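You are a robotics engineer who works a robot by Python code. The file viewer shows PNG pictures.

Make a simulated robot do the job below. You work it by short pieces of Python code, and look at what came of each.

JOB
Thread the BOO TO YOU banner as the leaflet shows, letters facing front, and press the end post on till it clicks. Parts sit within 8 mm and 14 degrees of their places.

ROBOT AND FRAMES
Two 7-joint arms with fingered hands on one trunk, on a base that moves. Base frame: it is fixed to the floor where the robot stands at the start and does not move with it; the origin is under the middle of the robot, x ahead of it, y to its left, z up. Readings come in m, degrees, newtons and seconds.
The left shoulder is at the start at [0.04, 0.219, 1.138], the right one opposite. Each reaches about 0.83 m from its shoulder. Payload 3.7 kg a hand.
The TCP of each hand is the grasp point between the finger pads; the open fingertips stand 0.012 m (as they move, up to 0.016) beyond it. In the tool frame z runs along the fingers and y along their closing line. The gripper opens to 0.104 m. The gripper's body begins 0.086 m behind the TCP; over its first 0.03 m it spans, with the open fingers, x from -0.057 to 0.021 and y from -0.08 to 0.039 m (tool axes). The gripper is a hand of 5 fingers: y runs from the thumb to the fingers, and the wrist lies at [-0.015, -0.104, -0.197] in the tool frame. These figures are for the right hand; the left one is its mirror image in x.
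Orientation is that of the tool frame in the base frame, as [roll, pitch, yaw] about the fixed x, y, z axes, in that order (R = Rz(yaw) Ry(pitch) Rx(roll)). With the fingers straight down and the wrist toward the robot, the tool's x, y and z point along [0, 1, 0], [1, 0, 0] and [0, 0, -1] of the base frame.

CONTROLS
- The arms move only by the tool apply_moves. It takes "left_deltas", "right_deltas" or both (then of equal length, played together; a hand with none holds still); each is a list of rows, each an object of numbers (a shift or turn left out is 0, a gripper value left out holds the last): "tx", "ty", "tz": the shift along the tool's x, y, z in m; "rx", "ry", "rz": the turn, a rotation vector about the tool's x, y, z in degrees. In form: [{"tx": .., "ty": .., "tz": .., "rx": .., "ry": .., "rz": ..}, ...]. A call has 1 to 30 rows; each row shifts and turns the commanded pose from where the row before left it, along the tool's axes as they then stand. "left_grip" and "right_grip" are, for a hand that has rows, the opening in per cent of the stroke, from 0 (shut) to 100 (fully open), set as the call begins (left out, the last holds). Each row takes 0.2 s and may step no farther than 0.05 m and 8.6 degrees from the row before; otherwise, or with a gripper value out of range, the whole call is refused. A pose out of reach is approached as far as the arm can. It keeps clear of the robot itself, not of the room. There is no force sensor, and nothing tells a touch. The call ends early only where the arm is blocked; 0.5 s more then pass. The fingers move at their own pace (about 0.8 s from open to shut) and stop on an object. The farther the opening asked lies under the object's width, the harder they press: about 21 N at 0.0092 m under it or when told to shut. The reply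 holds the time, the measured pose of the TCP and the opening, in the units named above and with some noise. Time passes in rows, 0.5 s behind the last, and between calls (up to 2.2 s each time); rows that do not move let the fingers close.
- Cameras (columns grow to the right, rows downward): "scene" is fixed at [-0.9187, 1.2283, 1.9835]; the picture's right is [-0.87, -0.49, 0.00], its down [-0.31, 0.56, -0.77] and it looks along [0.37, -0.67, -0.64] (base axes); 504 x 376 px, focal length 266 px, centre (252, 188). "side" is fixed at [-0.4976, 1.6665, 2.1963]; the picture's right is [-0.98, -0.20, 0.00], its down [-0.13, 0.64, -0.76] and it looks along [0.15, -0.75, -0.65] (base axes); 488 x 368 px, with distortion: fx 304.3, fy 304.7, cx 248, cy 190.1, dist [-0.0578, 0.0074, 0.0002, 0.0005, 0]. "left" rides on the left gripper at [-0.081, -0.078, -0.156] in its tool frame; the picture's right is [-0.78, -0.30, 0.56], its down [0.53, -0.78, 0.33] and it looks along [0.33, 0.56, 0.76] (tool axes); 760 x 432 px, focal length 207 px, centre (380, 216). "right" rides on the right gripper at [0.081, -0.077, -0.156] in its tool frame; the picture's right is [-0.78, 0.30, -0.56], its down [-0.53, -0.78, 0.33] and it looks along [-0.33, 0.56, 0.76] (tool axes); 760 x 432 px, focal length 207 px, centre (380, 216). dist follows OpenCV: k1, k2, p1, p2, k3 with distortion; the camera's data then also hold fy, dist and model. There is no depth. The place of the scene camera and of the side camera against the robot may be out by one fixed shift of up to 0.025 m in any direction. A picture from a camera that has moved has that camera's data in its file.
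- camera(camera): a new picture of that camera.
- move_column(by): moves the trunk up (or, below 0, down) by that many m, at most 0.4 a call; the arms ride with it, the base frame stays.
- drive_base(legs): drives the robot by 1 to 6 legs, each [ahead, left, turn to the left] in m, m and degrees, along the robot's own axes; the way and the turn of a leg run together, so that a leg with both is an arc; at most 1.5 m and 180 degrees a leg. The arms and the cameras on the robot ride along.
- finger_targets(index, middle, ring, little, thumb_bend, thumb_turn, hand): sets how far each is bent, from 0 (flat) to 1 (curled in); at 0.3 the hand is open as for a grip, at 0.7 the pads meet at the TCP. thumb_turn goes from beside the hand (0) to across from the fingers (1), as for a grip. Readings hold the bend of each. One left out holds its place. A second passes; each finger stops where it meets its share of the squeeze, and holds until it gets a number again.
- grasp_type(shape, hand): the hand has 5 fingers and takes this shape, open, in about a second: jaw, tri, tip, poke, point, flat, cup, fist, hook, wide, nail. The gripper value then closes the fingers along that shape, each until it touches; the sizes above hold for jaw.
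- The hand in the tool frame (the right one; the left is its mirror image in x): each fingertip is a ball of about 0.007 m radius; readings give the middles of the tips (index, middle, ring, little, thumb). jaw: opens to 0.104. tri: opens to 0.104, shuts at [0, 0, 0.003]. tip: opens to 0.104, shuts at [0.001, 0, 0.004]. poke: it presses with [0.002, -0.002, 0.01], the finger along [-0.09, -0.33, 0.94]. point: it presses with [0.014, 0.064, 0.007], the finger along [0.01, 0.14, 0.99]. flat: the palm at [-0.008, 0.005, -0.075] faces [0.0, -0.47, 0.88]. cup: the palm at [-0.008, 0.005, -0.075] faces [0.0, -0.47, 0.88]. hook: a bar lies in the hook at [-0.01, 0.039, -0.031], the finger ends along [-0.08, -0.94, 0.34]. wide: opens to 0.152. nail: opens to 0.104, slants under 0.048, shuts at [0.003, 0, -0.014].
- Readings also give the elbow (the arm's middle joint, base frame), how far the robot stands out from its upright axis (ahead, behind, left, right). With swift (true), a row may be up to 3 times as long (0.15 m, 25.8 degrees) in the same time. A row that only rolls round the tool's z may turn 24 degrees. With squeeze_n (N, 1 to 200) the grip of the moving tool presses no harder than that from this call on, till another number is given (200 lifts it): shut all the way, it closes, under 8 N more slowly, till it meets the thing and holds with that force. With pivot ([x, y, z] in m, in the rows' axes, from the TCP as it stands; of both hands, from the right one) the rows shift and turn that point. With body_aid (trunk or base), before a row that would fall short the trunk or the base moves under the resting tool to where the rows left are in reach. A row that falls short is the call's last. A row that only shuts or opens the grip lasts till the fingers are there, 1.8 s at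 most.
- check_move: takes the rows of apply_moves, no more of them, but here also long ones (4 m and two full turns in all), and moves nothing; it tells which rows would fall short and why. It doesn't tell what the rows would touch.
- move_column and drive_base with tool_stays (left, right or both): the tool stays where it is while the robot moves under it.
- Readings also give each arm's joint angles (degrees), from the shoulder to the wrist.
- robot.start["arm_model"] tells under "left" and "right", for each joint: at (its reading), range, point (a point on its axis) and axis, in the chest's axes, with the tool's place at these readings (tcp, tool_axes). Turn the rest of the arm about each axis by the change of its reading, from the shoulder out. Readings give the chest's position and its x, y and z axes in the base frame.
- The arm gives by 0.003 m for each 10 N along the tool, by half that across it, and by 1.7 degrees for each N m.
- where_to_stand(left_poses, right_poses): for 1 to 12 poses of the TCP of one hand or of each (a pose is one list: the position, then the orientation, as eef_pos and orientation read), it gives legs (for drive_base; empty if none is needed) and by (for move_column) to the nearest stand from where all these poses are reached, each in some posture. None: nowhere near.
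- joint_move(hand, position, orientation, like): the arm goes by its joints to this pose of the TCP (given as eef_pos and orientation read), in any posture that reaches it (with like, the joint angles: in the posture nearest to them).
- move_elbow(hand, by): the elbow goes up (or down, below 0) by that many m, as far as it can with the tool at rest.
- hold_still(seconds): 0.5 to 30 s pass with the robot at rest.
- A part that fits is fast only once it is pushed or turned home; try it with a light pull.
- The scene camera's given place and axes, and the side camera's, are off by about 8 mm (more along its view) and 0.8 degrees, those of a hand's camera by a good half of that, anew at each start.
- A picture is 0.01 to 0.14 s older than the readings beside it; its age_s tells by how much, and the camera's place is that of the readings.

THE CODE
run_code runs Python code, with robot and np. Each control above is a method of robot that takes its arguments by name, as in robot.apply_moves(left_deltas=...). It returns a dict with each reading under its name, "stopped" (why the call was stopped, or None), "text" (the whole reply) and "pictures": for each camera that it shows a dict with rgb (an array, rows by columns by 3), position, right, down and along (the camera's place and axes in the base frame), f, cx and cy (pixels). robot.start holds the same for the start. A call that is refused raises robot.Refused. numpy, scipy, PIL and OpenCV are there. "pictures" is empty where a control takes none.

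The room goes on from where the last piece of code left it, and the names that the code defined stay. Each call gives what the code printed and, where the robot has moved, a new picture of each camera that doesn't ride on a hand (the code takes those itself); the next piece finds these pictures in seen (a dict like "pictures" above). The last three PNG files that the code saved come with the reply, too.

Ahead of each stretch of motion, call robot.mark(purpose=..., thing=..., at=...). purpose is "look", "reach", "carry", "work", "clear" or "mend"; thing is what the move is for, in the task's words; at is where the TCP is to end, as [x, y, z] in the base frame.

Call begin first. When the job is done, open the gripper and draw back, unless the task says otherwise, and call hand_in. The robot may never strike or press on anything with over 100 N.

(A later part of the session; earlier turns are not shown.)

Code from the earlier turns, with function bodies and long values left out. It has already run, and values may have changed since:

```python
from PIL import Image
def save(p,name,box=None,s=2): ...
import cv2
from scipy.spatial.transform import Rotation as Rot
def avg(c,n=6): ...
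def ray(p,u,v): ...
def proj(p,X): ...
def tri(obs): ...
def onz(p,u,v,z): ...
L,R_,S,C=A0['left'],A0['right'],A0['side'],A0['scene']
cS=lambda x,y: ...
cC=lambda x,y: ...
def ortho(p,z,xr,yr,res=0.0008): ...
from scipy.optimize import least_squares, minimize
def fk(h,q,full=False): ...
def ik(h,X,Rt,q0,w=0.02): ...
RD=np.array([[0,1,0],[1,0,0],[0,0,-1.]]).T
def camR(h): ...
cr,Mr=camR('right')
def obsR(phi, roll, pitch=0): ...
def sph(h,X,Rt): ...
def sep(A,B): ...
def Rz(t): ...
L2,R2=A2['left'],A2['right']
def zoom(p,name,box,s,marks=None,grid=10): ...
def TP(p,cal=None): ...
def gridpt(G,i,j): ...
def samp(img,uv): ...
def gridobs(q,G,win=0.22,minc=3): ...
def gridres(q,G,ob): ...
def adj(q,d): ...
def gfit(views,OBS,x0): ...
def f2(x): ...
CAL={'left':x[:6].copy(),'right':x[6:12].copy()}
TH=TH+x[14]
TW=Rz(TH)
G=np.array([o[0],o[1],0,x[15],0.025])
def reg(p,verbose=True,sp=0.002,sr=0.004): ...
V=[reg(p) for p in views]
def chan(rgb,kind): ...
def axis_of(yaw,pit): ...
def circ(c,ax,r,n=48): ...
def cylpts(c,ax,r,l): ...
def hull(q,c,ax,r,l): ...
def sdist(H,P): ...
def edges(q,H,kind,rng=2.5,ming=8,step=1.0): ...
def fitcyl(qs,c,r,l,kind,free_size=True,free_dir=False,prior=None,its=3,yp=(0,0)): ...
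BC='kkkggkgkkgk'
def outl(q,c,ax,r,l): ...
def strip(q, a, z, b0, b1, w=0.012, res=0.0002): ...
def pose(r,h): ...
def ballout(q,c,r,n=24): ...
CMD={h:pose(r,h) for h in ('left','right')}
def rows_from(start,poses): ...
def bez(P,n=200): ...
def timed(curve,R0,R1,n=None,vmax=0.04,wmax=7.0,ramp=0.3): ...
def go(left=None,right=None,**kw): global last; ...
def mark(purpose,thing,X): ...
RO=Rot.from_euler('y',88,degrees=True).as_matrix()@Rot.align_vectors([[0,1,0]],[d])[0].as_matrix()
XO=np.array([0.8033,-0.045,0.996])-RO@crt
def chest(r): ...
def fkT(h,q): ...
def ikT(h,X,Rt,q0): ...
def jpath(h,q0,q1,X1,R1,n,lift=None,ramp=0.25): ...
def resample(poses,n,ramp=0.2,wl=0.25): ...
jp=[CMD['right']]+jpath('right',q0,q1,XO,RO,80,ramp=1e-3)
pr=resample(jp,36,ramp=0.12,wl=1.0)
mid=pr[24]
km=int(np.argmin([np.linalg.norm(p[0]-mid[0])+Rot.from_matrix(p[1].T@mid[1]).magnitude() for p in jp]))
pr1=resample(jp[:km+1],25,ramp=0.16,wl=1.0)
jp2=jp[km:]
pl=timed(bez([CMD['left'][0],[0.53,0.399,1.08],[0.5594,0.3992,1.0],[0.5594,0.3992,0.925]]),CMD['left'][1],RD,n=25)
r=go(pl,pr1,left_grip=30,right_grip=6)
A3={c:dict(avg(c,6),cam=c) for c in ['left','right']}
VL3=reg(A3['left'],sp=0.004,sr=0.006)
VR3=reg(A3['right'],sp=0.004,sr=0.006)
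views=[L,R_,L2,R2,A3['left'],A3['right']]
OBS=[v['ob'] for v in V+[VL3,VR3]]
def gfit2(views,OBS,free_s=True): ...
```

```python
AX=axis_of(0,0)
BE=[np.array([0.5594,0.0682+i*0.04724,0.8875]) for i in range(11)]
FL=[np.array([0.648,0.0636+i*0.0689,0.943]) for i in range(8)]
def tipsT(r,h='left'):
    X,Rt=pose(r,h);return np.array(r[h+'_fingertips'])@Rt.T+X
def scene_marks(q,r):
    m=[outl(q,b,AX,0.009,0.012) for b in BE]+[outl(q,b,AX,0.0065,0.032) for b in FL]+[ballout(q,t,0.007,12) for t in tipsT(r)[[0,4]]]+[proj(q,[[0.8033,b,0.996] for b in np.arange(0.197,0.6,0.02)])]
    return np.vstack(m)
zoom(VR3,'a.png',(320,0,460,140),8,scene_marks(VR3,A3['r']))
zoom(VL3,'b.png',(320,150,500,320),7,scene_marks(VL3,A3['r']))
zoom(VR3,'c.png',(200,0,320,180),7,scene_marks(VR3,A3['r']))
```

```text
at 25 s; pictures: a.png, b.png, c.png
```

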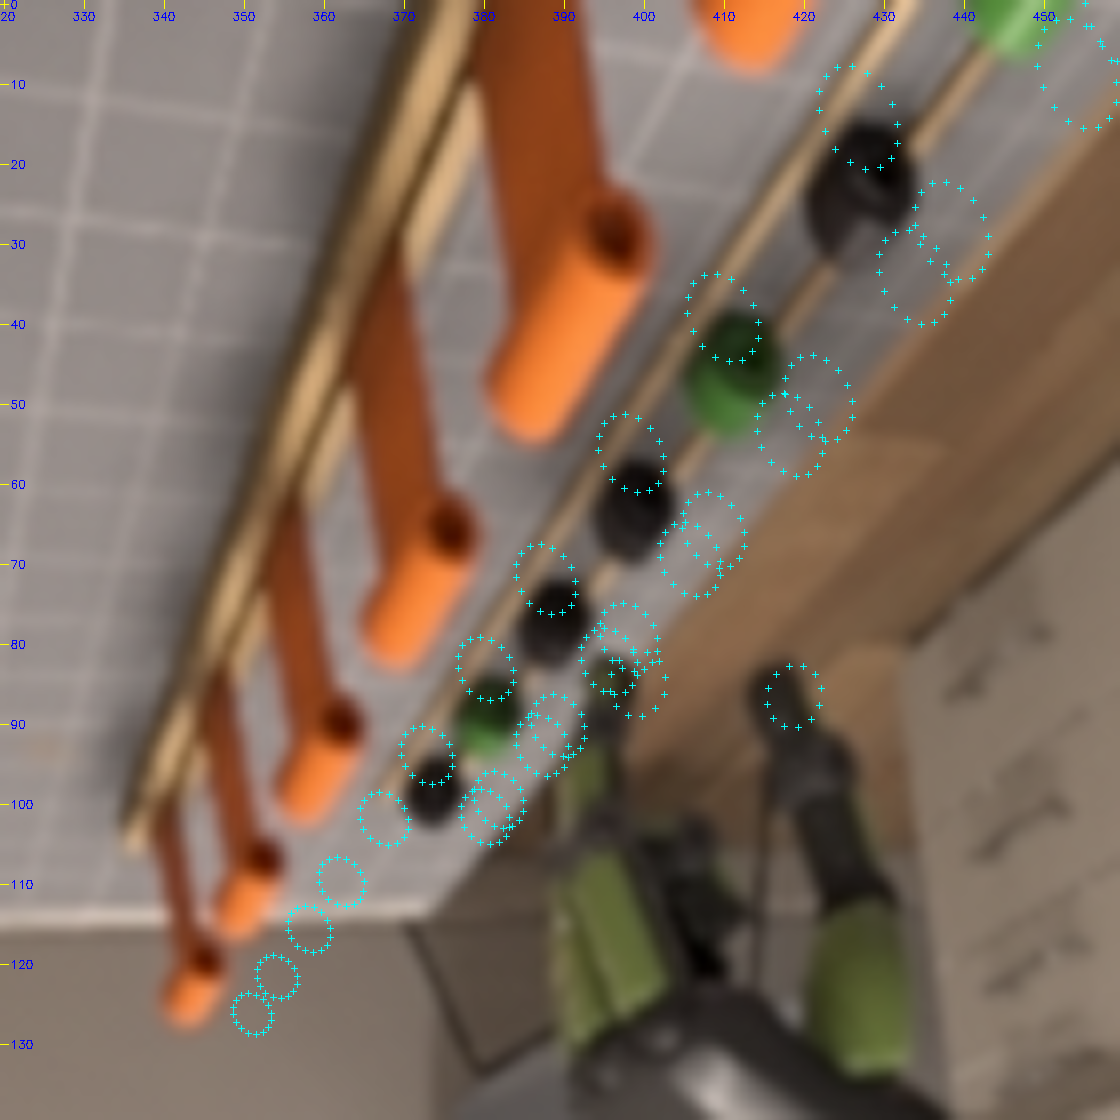

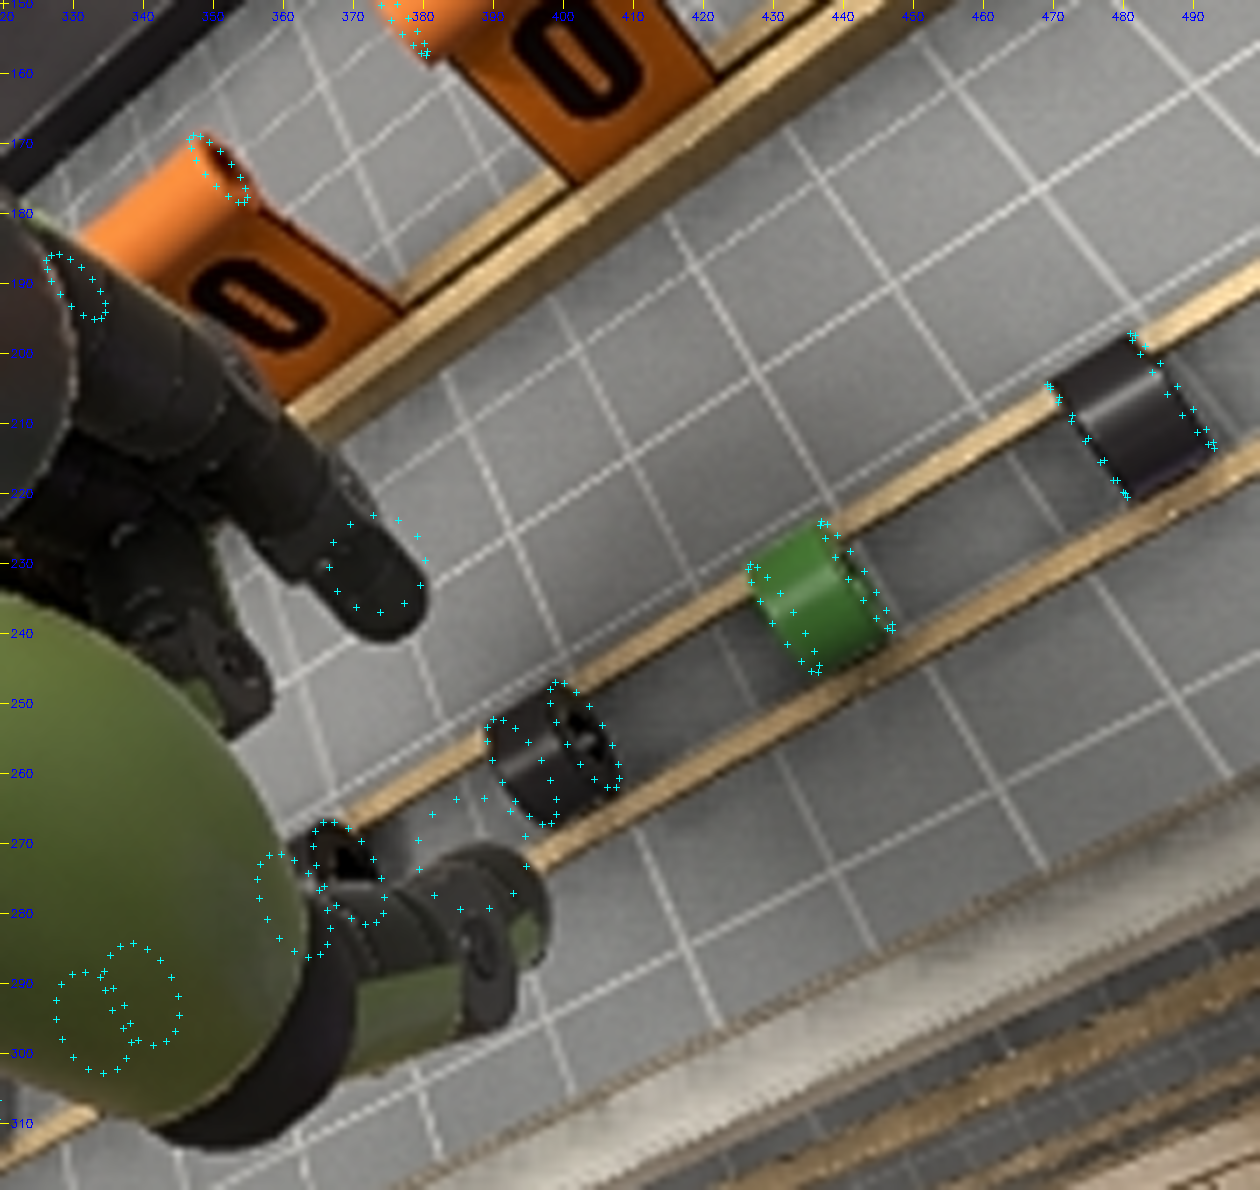

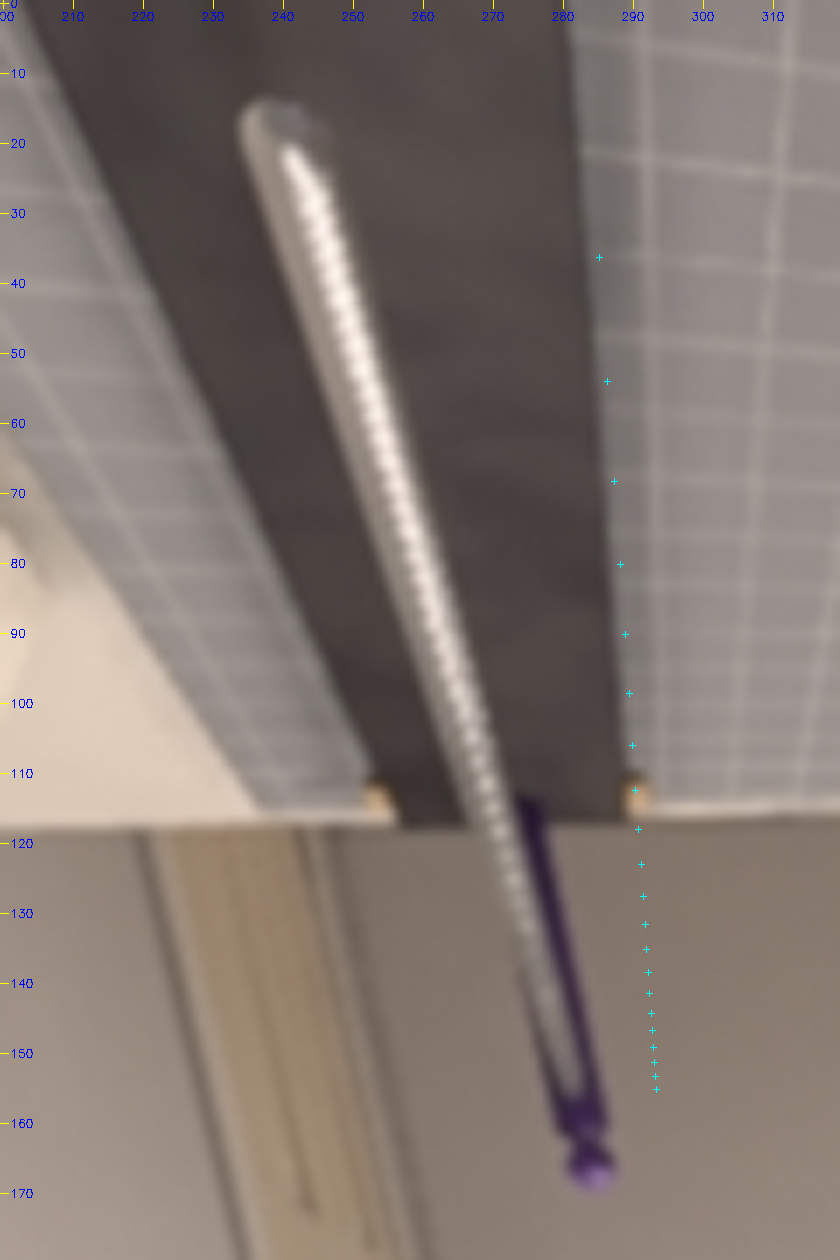

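```python
q=TP(A3['right'])
Pw=np.array([BE[5],BE[6],BE[7],BE[8],BE[9],BE[10]]+[FL[i]-[0,0.016,0] for i in (3,4,5,6,7)]+[[0.8033,0.199,0.996]])
uvs=np.array([(426.8,23),(411,45.5),(398.5,63),(388.3,77.3),(380.3,88.3),(373.3,98.3),(396.3,28.5),(375.8,66),(362,90),(352,106.7),(344.7,119.2),(239.5,18)])
s=least_squares(lambda d:(proj(adj(q,d),Pw)-uvs).ravel(),np.zeros(6),x_scale=0.001);print(s.x[:3]*1000,np.degrees(s.x[3:]),s.fun.round(1))
d=s.x
for it in range(2):
    ob=gridobs(adj(q,d),G,win=0.2)
    s=least_squares(lambda d:np.r_[gridres(adj(q,d),G,ob)/0.15,(proj(adj(q,d),Pw)-uvs).ravel()/0.7],d,loss='soft_l1',x_scale=0.001);d=s.x
print(len(ob),d[:3]*1000,np.degrees(d[3:]),np.median(abs(s.fun[:len(ob)]))*.15,(s.fun[len(ob):]*0.7).round(1))
VR3=adj(q,d);VR3['ob']=ob
print(q['position'],VR3['position']);X,Rt=pose(A3['r'],'right');print(X+Rt@cr,Rt.T@(q['position']-X))
p2=robot.camera(camera='right')['pictures']['right'];print(p2['position'],A3['right']['position'],p2['age_s'],np.abs(p2['rgb'].astype(float)-A3['right']['rgb']).mean())
zoom(VR3,'a.png',(320,0,460,140),8,scene_marks(VR3,A3['r']))
```

```text
[-20.6186  13.5897   2.257 ] [ 0.0993 -0.2967  0.2805] [ 0.8 -0.1  0.4 -0.1  0.3 -0.1  0.4 -0.3  0.1  0.2  0.1 -0.1 -0.4  0.1 -0.9 -0.3 -0.7  0.  -0.4  0.4 -0.2  0.6  0.3 -0. ]
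90 [-17.1037  10.8117   4.2697] [-0.297   0.1533  0.1876] 0.0574917948152682 [ 0.2  0.9  0.1  0.7  0.2  0.6  0.5  0.4  0.3  0.9  0.4  0.5 -0.2  1.5 -0.3  0.7 -0.   0.8  0.5  1.1  0.7  1.3  6.   3.9]
[0.8133 0.0154 1.1235] [0.7962 0.0262 1.1278]
[0.8117 0.015  1.1212] [ 0.0805 -0.0793 -0.1545]
[0.7626 0.2797 1.1225] [0.7626 0.2797 1.1225] 0.04 4.836482699805068
at 25 s; pictures: a.png
```

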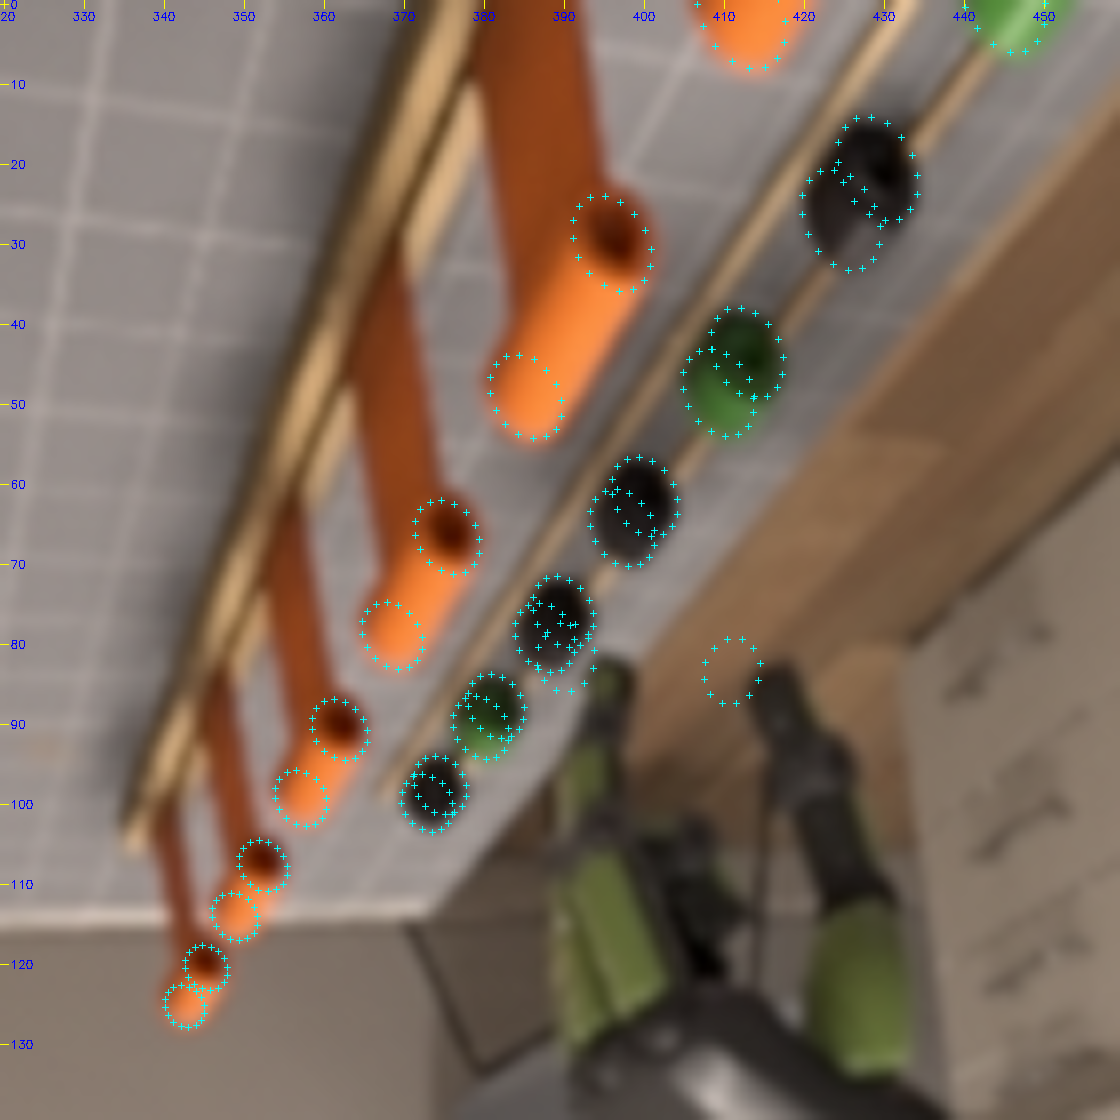

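```python
OBS[5]=VR3['ob']
x=gfit2(views,OBS)
```

```text
L [ 2.  -0.3  2. ] [0.07 0.15 0.04] R [ 3.2 -0.8  5.7] [-0.15  0.16  0.02] G [813.33 191.21  -1.5  871.15  25.35] cost 479.61716488113217
sd [0.78 0.76 1.54 1.34 1.29 1.46 1.36 0.91 0.88 1.31 1.17 1.31 0.91 1.29 1.24 1.15 0.04]
[[-0.2  0.4 -0.   0.2 -0.9  1.2]
 [ 0.3 -0.6 -1.  -0.4  0.8  2.2]
 [ 0.3  0.3  0.3 -1.5  1.5 -1.2]
 [-0.1  0.8  0.7 -0.3  0.3 -1.2]
 [ 0.1 -0.6 -0.3  0.8 -0.7 -0.2]
 [-0.3 -0.2  0.4 -0.6  1.4  0.6]]
at 25 s; pictures: none, as the robot has not moved
```

```python
def adopt(x):
    global CAL,TH,TW,G,RDk
    CAL={'left':x[:6].copy(),'right':x[6:12].copy()}
    o=TW@np.array([x[12],x[13],0]);Rn=Rz(-x[14]);TH=TH+x[14];TW=Rz(TH);o=TW.T@o
    for h in CMD: CMD[h]=(Rn@CMD[h][0],Rn@CMD[h][1])
    G=np.array([o[0],o[1],0,x[15],x[16]]);print(G,np.degrees(TH))
Gold=G.copy();adopt(x)
k=G[4]/Gold[4];conv=lambda P:(np.array(P)-Gold[[0,1,3]])*k+G[[0,1,3]]
BE=[conv(b) for b in BE];FL=[conv(b) for b in FL]
V=[reg(p,sp=0.001,sr=0.003) for p in views];VL0,VR0,VL2,VR2,VL3,VR3=V
def visible(q,c):
    u,v=proj(q,c)[0];return 12<u<748 and 12<v<420
for i,kk in enumerate(BC):
    qs=[VL2]+([VR2] if i<=8 else [])+([VR0] if i<=4 else [])+([VL0] if i<=5 else [])+([VL3] if i in(2,3,4,5,6,7,10) else [])+([VR3] if i>=5 else [])
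    xx,e=fitcyl(qs,BE[i],0.009,0.012,kk,prior=[0.003,0.005,0.001]);print(i,kk,(xx[:5]*1000).round(1),round(e,2),((xx[:3]-BE[i])*1000).round(1))
for i,kk in enumerate('OYBUOOOT'):
    qs=([VL2] if i<6 else [])+([VR2] if i<=6 else [])+([VR0] if i<=3 else [])+([VL0] if i<=1 else [])+([VL3] if i in(2,3,4) else [])+([VR3] if i>=3 else [])
    xx,e=fitcyl(qs,FL[i],0.0065,0.032,'o',prior=[0.003,0.005,0.002]);print(i,kk,(xx[:5]*1000).round(1),round(e,2),((xx[:3]-FL[i])*1000).round(1))
print('tips',tipsT(A3['r'])[[0,4]])
print('index',tri([(VL3,374.3,235),(VR3,395.3,85)]),'thumb',tri([(VL3,390.5,277.5),(VR3,416.5,86)]))
print('tip',tri([(VL0,319.0,145.5),(VL2,433.8,58.0),(VR2,342,139.8),(VR3,240,18)]))
print('rod root',tri([(VL3,218.5,172.5),(VR3,282.3,158.5)]))
print('peg top',tri([(VL0,344.3,159.2),(VL2,452.5,89.3),(VR2,329.3,170.3),(VR0,191.2,35),(VL3,457,15.5)]))
print('post top',tri([(VL0,422.5,83.5),(VR0,303.3,135.8)]))
zoom(VL3,'b.png',(320,150,500,320),7,scene_marks(VL3,A3['r']))
zoom(VL3,'c.png',(560,60,720,170),8)
```

```text
[0.813  0.1924 0.     0.8712 0.0254] 18.916648148444573
reg left 132 [-0.3  0.4 -0.2] [ 0.   -0.07  0.07] 0.099
reg right 197 [ 0.2 -0.8 -1.2] [-0.01  0.02  0.13] 0.074
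reg left 250 [0.4 0.5 0.3] [-0.1   0.1  -0.08] 0.08
reg right 339 [-0.1  0.9  0.7] [-0.02  0.02 -0.07] 0.051
reg left 94 [ 0.  -0.6 -0.4] [ 0.05 -0.04 -0.01] 0.036
reg right 92 [-0.3 -0.3  0.4] [-0.03  0.08  0.03] 0.07
0 k [566.7  64.2 880.8   9.5  11.5] 0.2 [-0.2  0.   0.2]
1 k [566.8 112.1 880.5   9.4  11.6] 0.2 [-0.1 -0.  -0.1]
2 k [566.7 160.1 880.7   9.8  11.6] 0.2 [-0.2  0.1  0.1]
3 g [567.2 208.  881.2   9.   12.2] 0.21 [0.3 0.1 0.6]
4 g [567.1 255.9 881.2   8.8  12. ] 0.23 [0.3 0.1 0.6]
5 k [566.9 303.9 880.6   9.4  11.8] 0.19 [ 0.   0.2 -0. ]
6 g [566.8 352.1 881.6   8.9  11.3] 0.22 [-0.   0.5  1. ]
7 k [566.9 399.9 880.4   9.3  11.9] 0.19 [-0.   0.3 -0.2]
8 k [566.9 447.9 880.2   9.3  12. ] 0.11 [-0.   0.5 -0.4]
9 g [566.9 498.  881.7   8.3   7.1] 0.2 [0.  2.6 1.1]
10 k [566.6 543.4 880.7   9.4  11.5] 0.18 [-0.3  0.1  0.1]
0 O [656.5  59.4 937.1   6.3  32.7] 0.19 [-0.3 -0.1  0.2]
1 Y [656.6 129.4 937.    6.2  32.7] 0.2 [-0.1  0.   0.1]
2 B [657.  199.  936.3   6.3  34. ] 0.21 [ 0.3 -0.2 -0.5]
3 U [656.6 268.8 936.4   6.6  33.4] 0.21 [-0.2 -0.3 -0.5]
4 O [656.6 338.9 937.    6.1  33.4] 0.26 [-0.1 -0.1  0.1]
5 O [656.7 408.4 935.9   6.9  33.8] 0.1 [-0.  -0.4 -1. ]
6 O [656.6 478.2 935.8   7.   33.8] 0.1 [-0.1 -0.6 -1.1]
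7 T [656.8 549.2 937.    6.6  24.3] 0.07 [0.1 0.5 0.2]
tips [[0.5832 0.4004 0.9215]
 [0.5372 0.4    0.9237]]
index (array([0.5824, 0.3983, 0.9214]), [0.5, 0.5]) thumb (array([0.5362, 0.3952, 0.9243]), [0.1, 0.1])
tip (array([0.8171, 0.1962, 0.9884]), [1.3, 0.8, 1.1, 0.2])
rod root (array([0.8161, 0.6053, 0.9928]), [5.0, 5.0])
peg top (array([0.8146, 0.1827, 0.9002]), [0.5, 0.2, 0.8, 0.9, 0.8])
post top (array([ 0.6098, -0.0251,  1.0038]), [0.5, 0.5])
at 25 s; pictures: b.png, c.png
```

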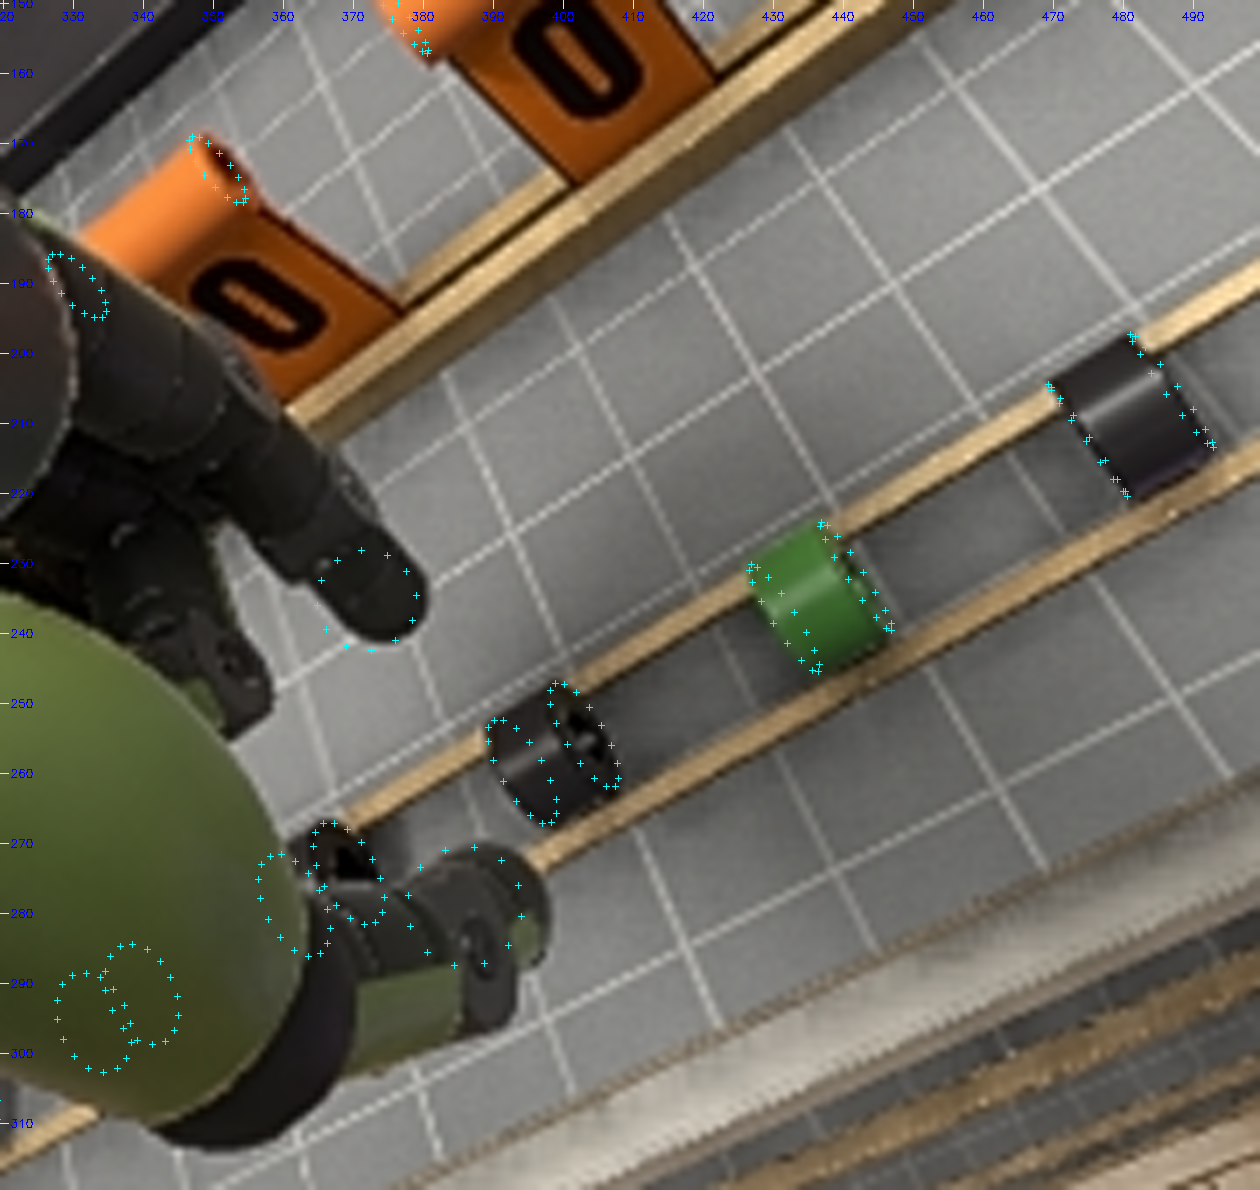

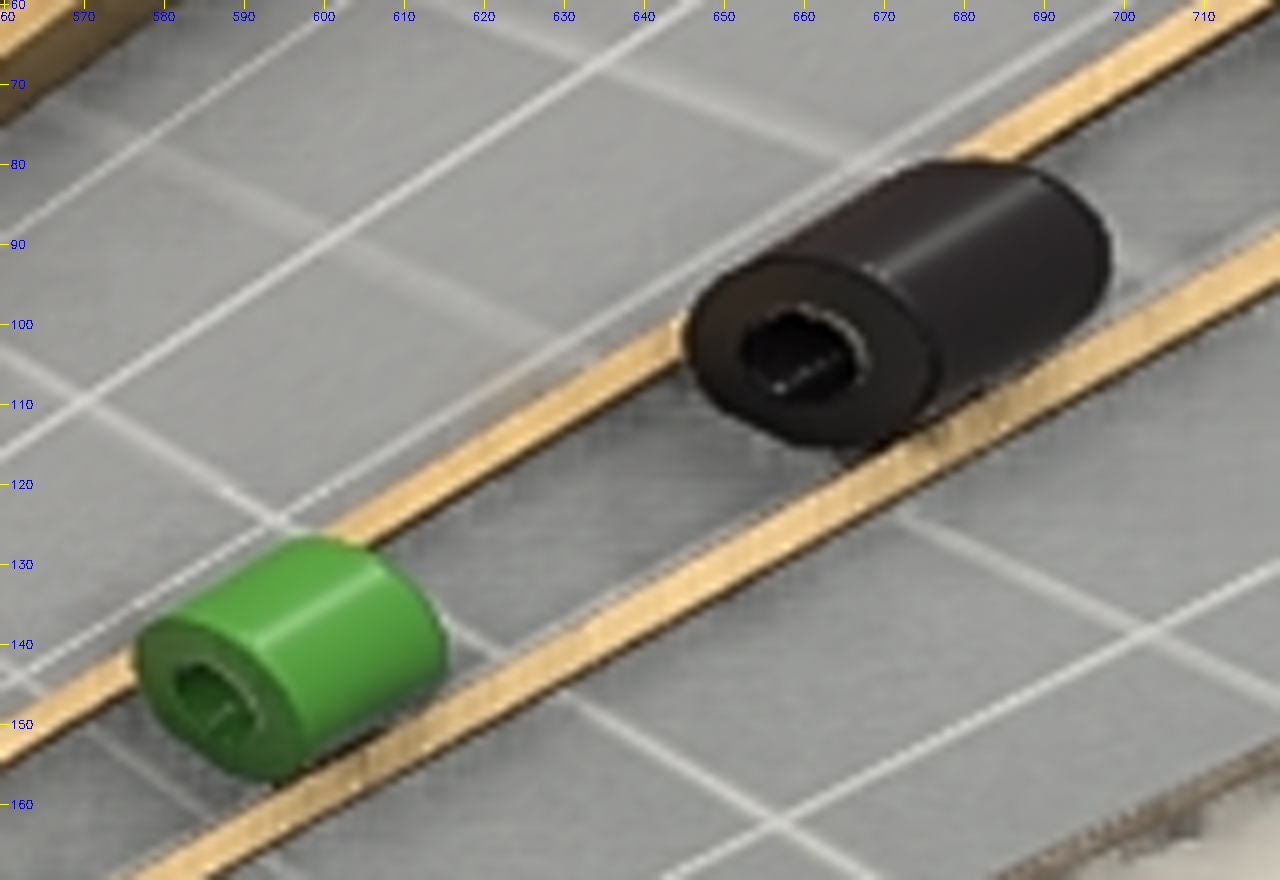

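```python
k=0.0254/G[4];G[4]=0.0254
V=[reg(p,sp=0.001,sr=0.003,verbose=False) for p in views];VL0,VR0,VL2,VR2,VL3,VR3=V
BE=[np.array([0.5665,0.0639+i*0.048,0.8804]) for i in range(11)]
FL=[np.array([0.6564,0.0591+i*0.070,0.9368]) for i in range(8)]
for i in (0,4,7,10):
    qs=[VL2]+([VR2] if i<=8 else [])+([VR0] if i<=4 else [])+([VL0] if i<=5 else [])+([VL3] if i in(2,3,4,5,6,7,10) else [])+([VR3] if i>=5 else [])
    xx,e=fitcyl(qs,BE[i],0.009,0.012,BC[i],prior=[0.003,0.005,0.001]);print(i,((xx[:3]-BE[i])*1000).round(1))
ims=[]
for q in (VL3,VR3,VL2,VR2):
    im,n,t=strip(q,0.8150,0.990,0.17,0.63,w=0.008);print(n);im=cv2.resize(im,None,fx=1.4,fy=2.8,interpolation=cv2.INTER_CUBIC)
    for tt in (-3,0,3): im[int((8-tt)*14),::10]=(255,0,0) if tt==0 else (0,255,255)
    for b in np.arange(0.18,0.63,0.02): im[:8,int((0.63-b)/0.0004*1.4)]=(0,0,255)
    ims.append(im)
Image.fromarray(np.vstack(ims)).save('a.png')
```

```text
0 [-0.3  0.   0.4]
4 [0.2 0.1 0.8]
7 [-0.1  0.3  0. ]
10 [-0.3  0.2  0.3]
[0.2604 0.     0.9655]
[0.9981 0.     0.0623]
[0.5246 0.     0.8514]
[0.6901 0.     0.7237]
at 25 s; pictures: a.png
```

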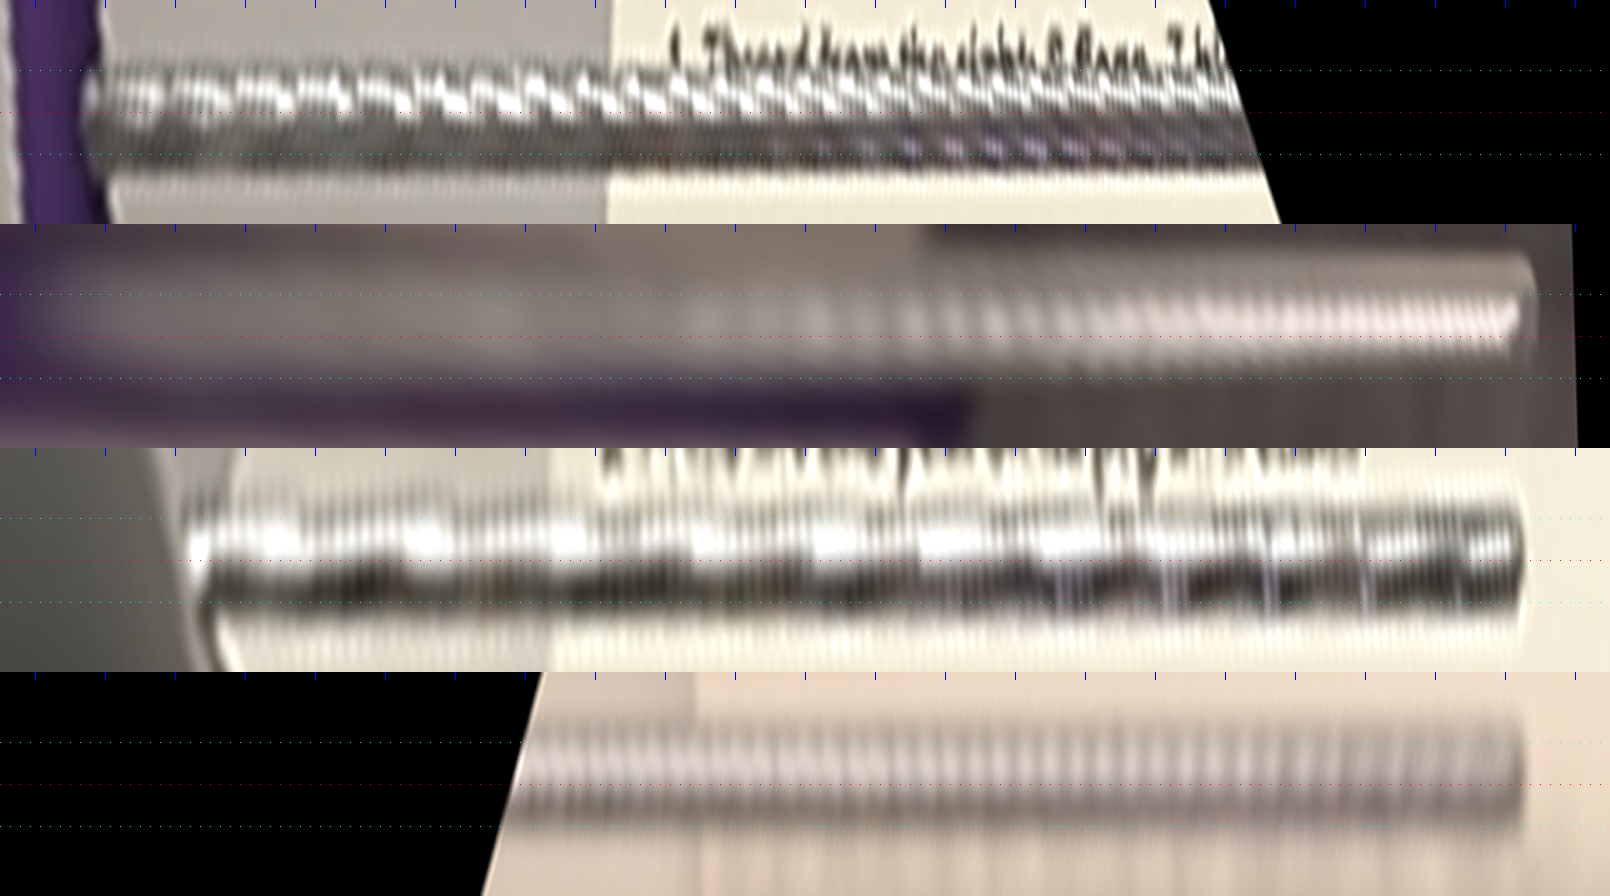

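```python
ROD=np.array([0.817,0.195,0.989])
X,Rt=CMD['right'];crt=Rt.T@(VR3['position']-X);print(crt)
XO2=np.array([ROD[0],-0.04,ROD[2]])-RO@crt;print(XO2,XO2-XO)
n=len(jp2);d0=CMD['right'][0]-jp2[0][0];w0=Rot.from_matrix(CMD['right'][1]@jp2[0][1].T).as_rotvec()
ps=[(p[0]+d0*(1-k/(n-1))+(XO2-XO)*k/(n-1),Rot.from_rotvec(w0*(1-k/(n-1))).as_matrix()@p[1]) for k,p in enumerate(jp2)]
pr2=resample(ps,13,ramp=0.25,wl=1.0);rows=rows_from(CMD['right'],pr2)
print(max(np.linalg.norm([w['rx'],w['ry'],w['rz']]) for w in rows),max(np.linalg.norm([w['tx'],w['ty'],w['tz']]) for w in rows))
post=(np.array([[0.6098,-0.025,z] for z in np.arange(0.88,1.005,0.01)]),np.full(13,0.01));print(min(sep(sph('right',*p),post) for p in pr2))
T=np.array([0.566,0.4012,0.8840])
pl=timed(bez([CMD['left'][0],T+[0,0,0.03],T+[0,0,0.015],T]),CMD['left'][1],RD,n=13)
ck=robot.check_move(left_deltas=rows_from(CMD['left'],pl),right_deltas=rows)['text'];print(ck[:200])
if ck.startswith('every'):
    mark('reach','first black bead',T)
    r=go(pl,pr2)
    A4={c:dict(avg(c,8),cam=c) for c in ['left','right']};A4['r']=r
    VL4=reg(A4['left'],sp=0.001,sr=0.003);VR4=reg(A4['right'],sp=0.001,sr=0.003);print(VR4['position'],r['right_joint angles'],r['left_fingertips'])
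    zoom(VL4,'a.png',(330,200,430,300),10,scene_marks(VL4,r));save(A4['right'],'r.png')
```

```text
[ 0.0755 -0.0746 -0.1525]
[0.907  0.0797 1.099 ] [ 0.0154  0.0026 -0.0129]
6.487954370399811 0.02301658167495773
0.14687036767246098
every row is in reach
left fingertips at the last pose, as now bent (base frame): [[0.428, 0.57, 0.881], [0.4, 0.57, 0.932], [0.392, 0.584, 0.94], [0.387, 0.595, 0.946], [0.385, 0.555, 0.882]]
right f
left t 27.6 at [0.5678 0.3995 0.8846] err mm [ 1.8 -1.7  0.6] deg [-0.1  0.  -0.1] w 0.0308
right t 27.6 at [0.9066 0.0798 1.0975] err mm [-0.4  0.1 -1.5] deg [-0.2 -0.  -0.1] w 0.0065
reg left 69 [-2.   0.1  1.8] [-0.   -0.06 -0.02] 0.048
reg right 25 [-0.4  0.9 -0.2] [ 0.08 -0.08  0.08] 0.118
[ 0.8155 -0.0381  0.9866] [71.2, 8.5, -44.5, 34.1, -31.3, 54.6, 4.8] [[0.0002, 0.0236, 0.0047], [0.0086, -0.003, -0.0474], [0.025, -0.0074, -0.0548], [0.0366, -0.0077, -0.0617], [-0.0003, -0.0224, 0.0025]]
at 28 s; pictures: scene, side, a.png, r.png
```

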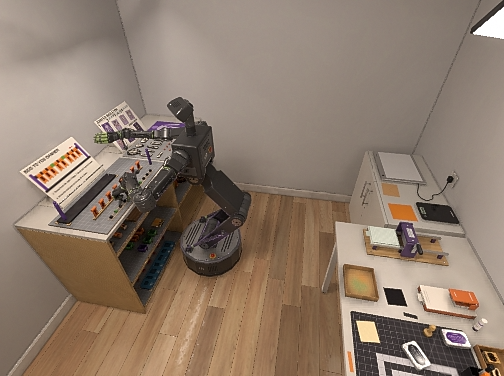

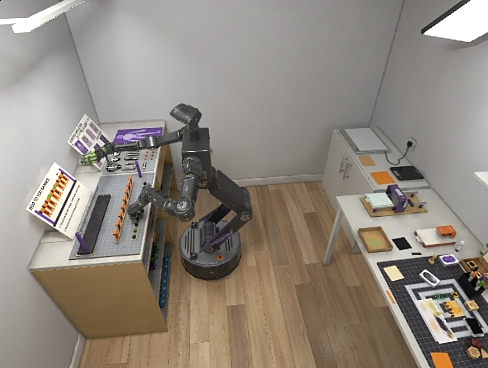

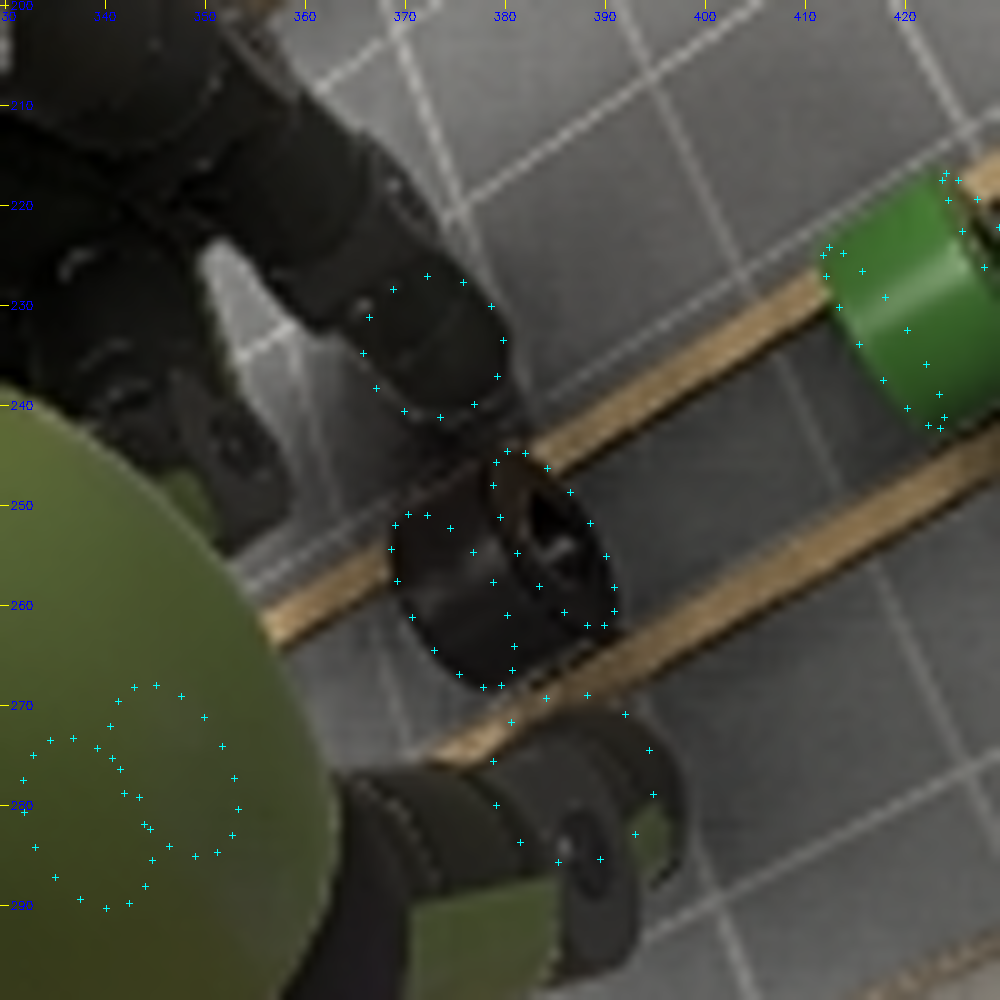

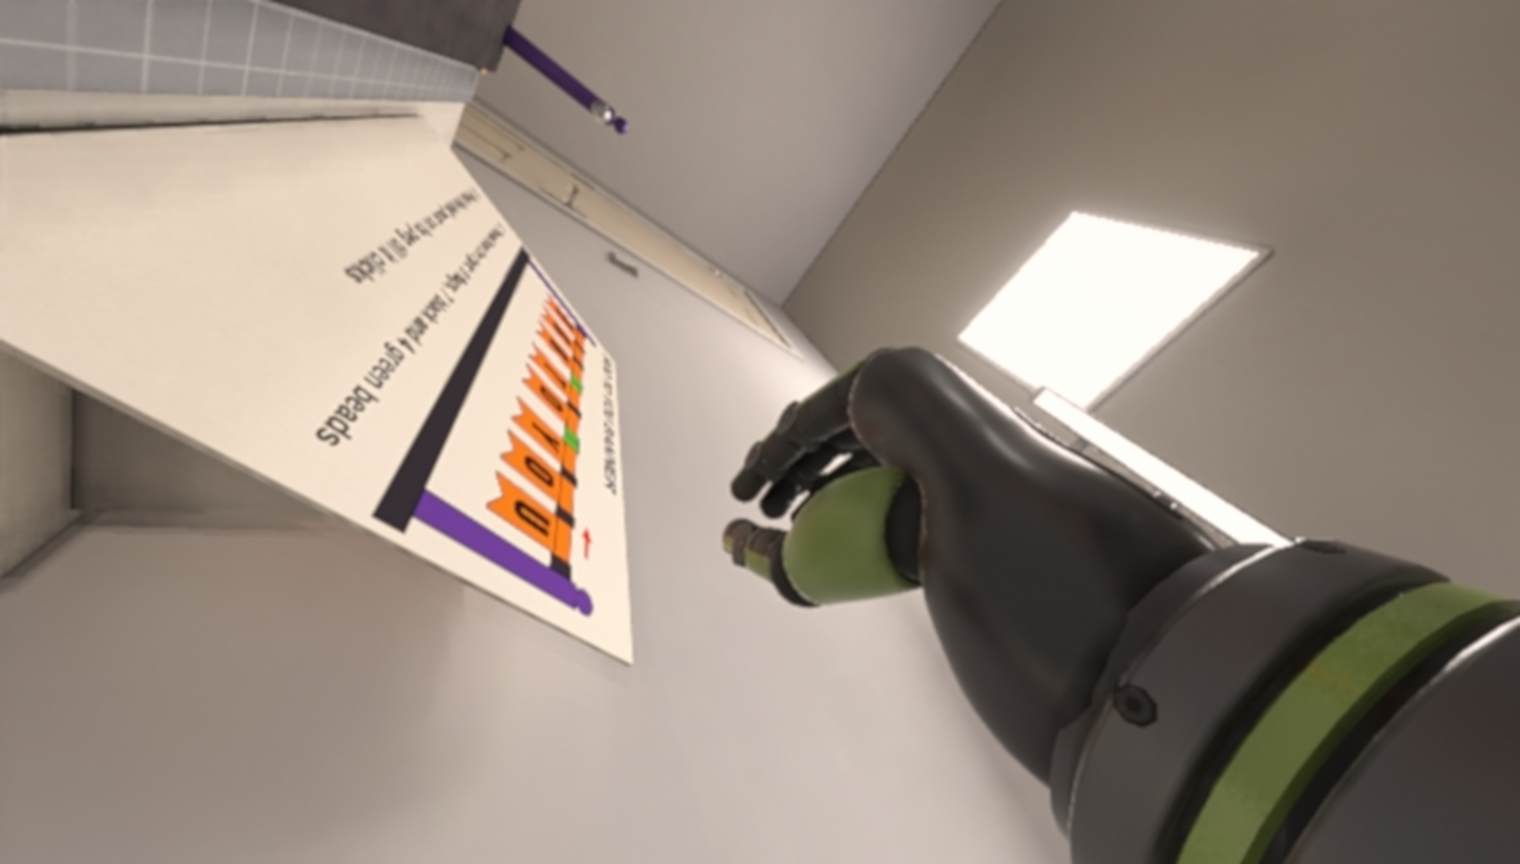

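```python
zoom(VR4,'b.png',(280,38,322,76),24,np.vstack([proj(VR4,circ(ROD,AX,0.0035,24))]))
mark('reach','first black bead',T)
r=go([CMD['left']],left_grip=0,squeeze_n=6)
print(r['left_fingertips'],r['left_bend'])
A5={c:dict(avg(c,4),cam=c) for c in ['left']};VL5=reg(A5['left'],sp=0.001,sr=0.003)
zoom(VL5,'a.png',(330,200,430,300),10,scene_marks(VL5,r))
```

```text
left t 28.7 at [0.5678 0.3997 0.8844] err mm [ 1.8 -1.5  0.4] deg [-0.  -0.1 -0.1] w 0.0129
[[-0.0011, 0.0122, 0.0044], [0.0089, -0.0042, -0.0481], [0.0246, -0.0073, -0.0569], [0.0362, -0.0074, -0.0629], [0.0004, -0.0169, 0.0034]] [0.65, 0.94, 0.96, 0.97, 0.64, 1.0]
reg left 73 [-1.2 -0.1  0.3] [-0.02  0.05 -0.1 ] 0.049
at 29 s; pictures: scene, side, b.png, a.png
```

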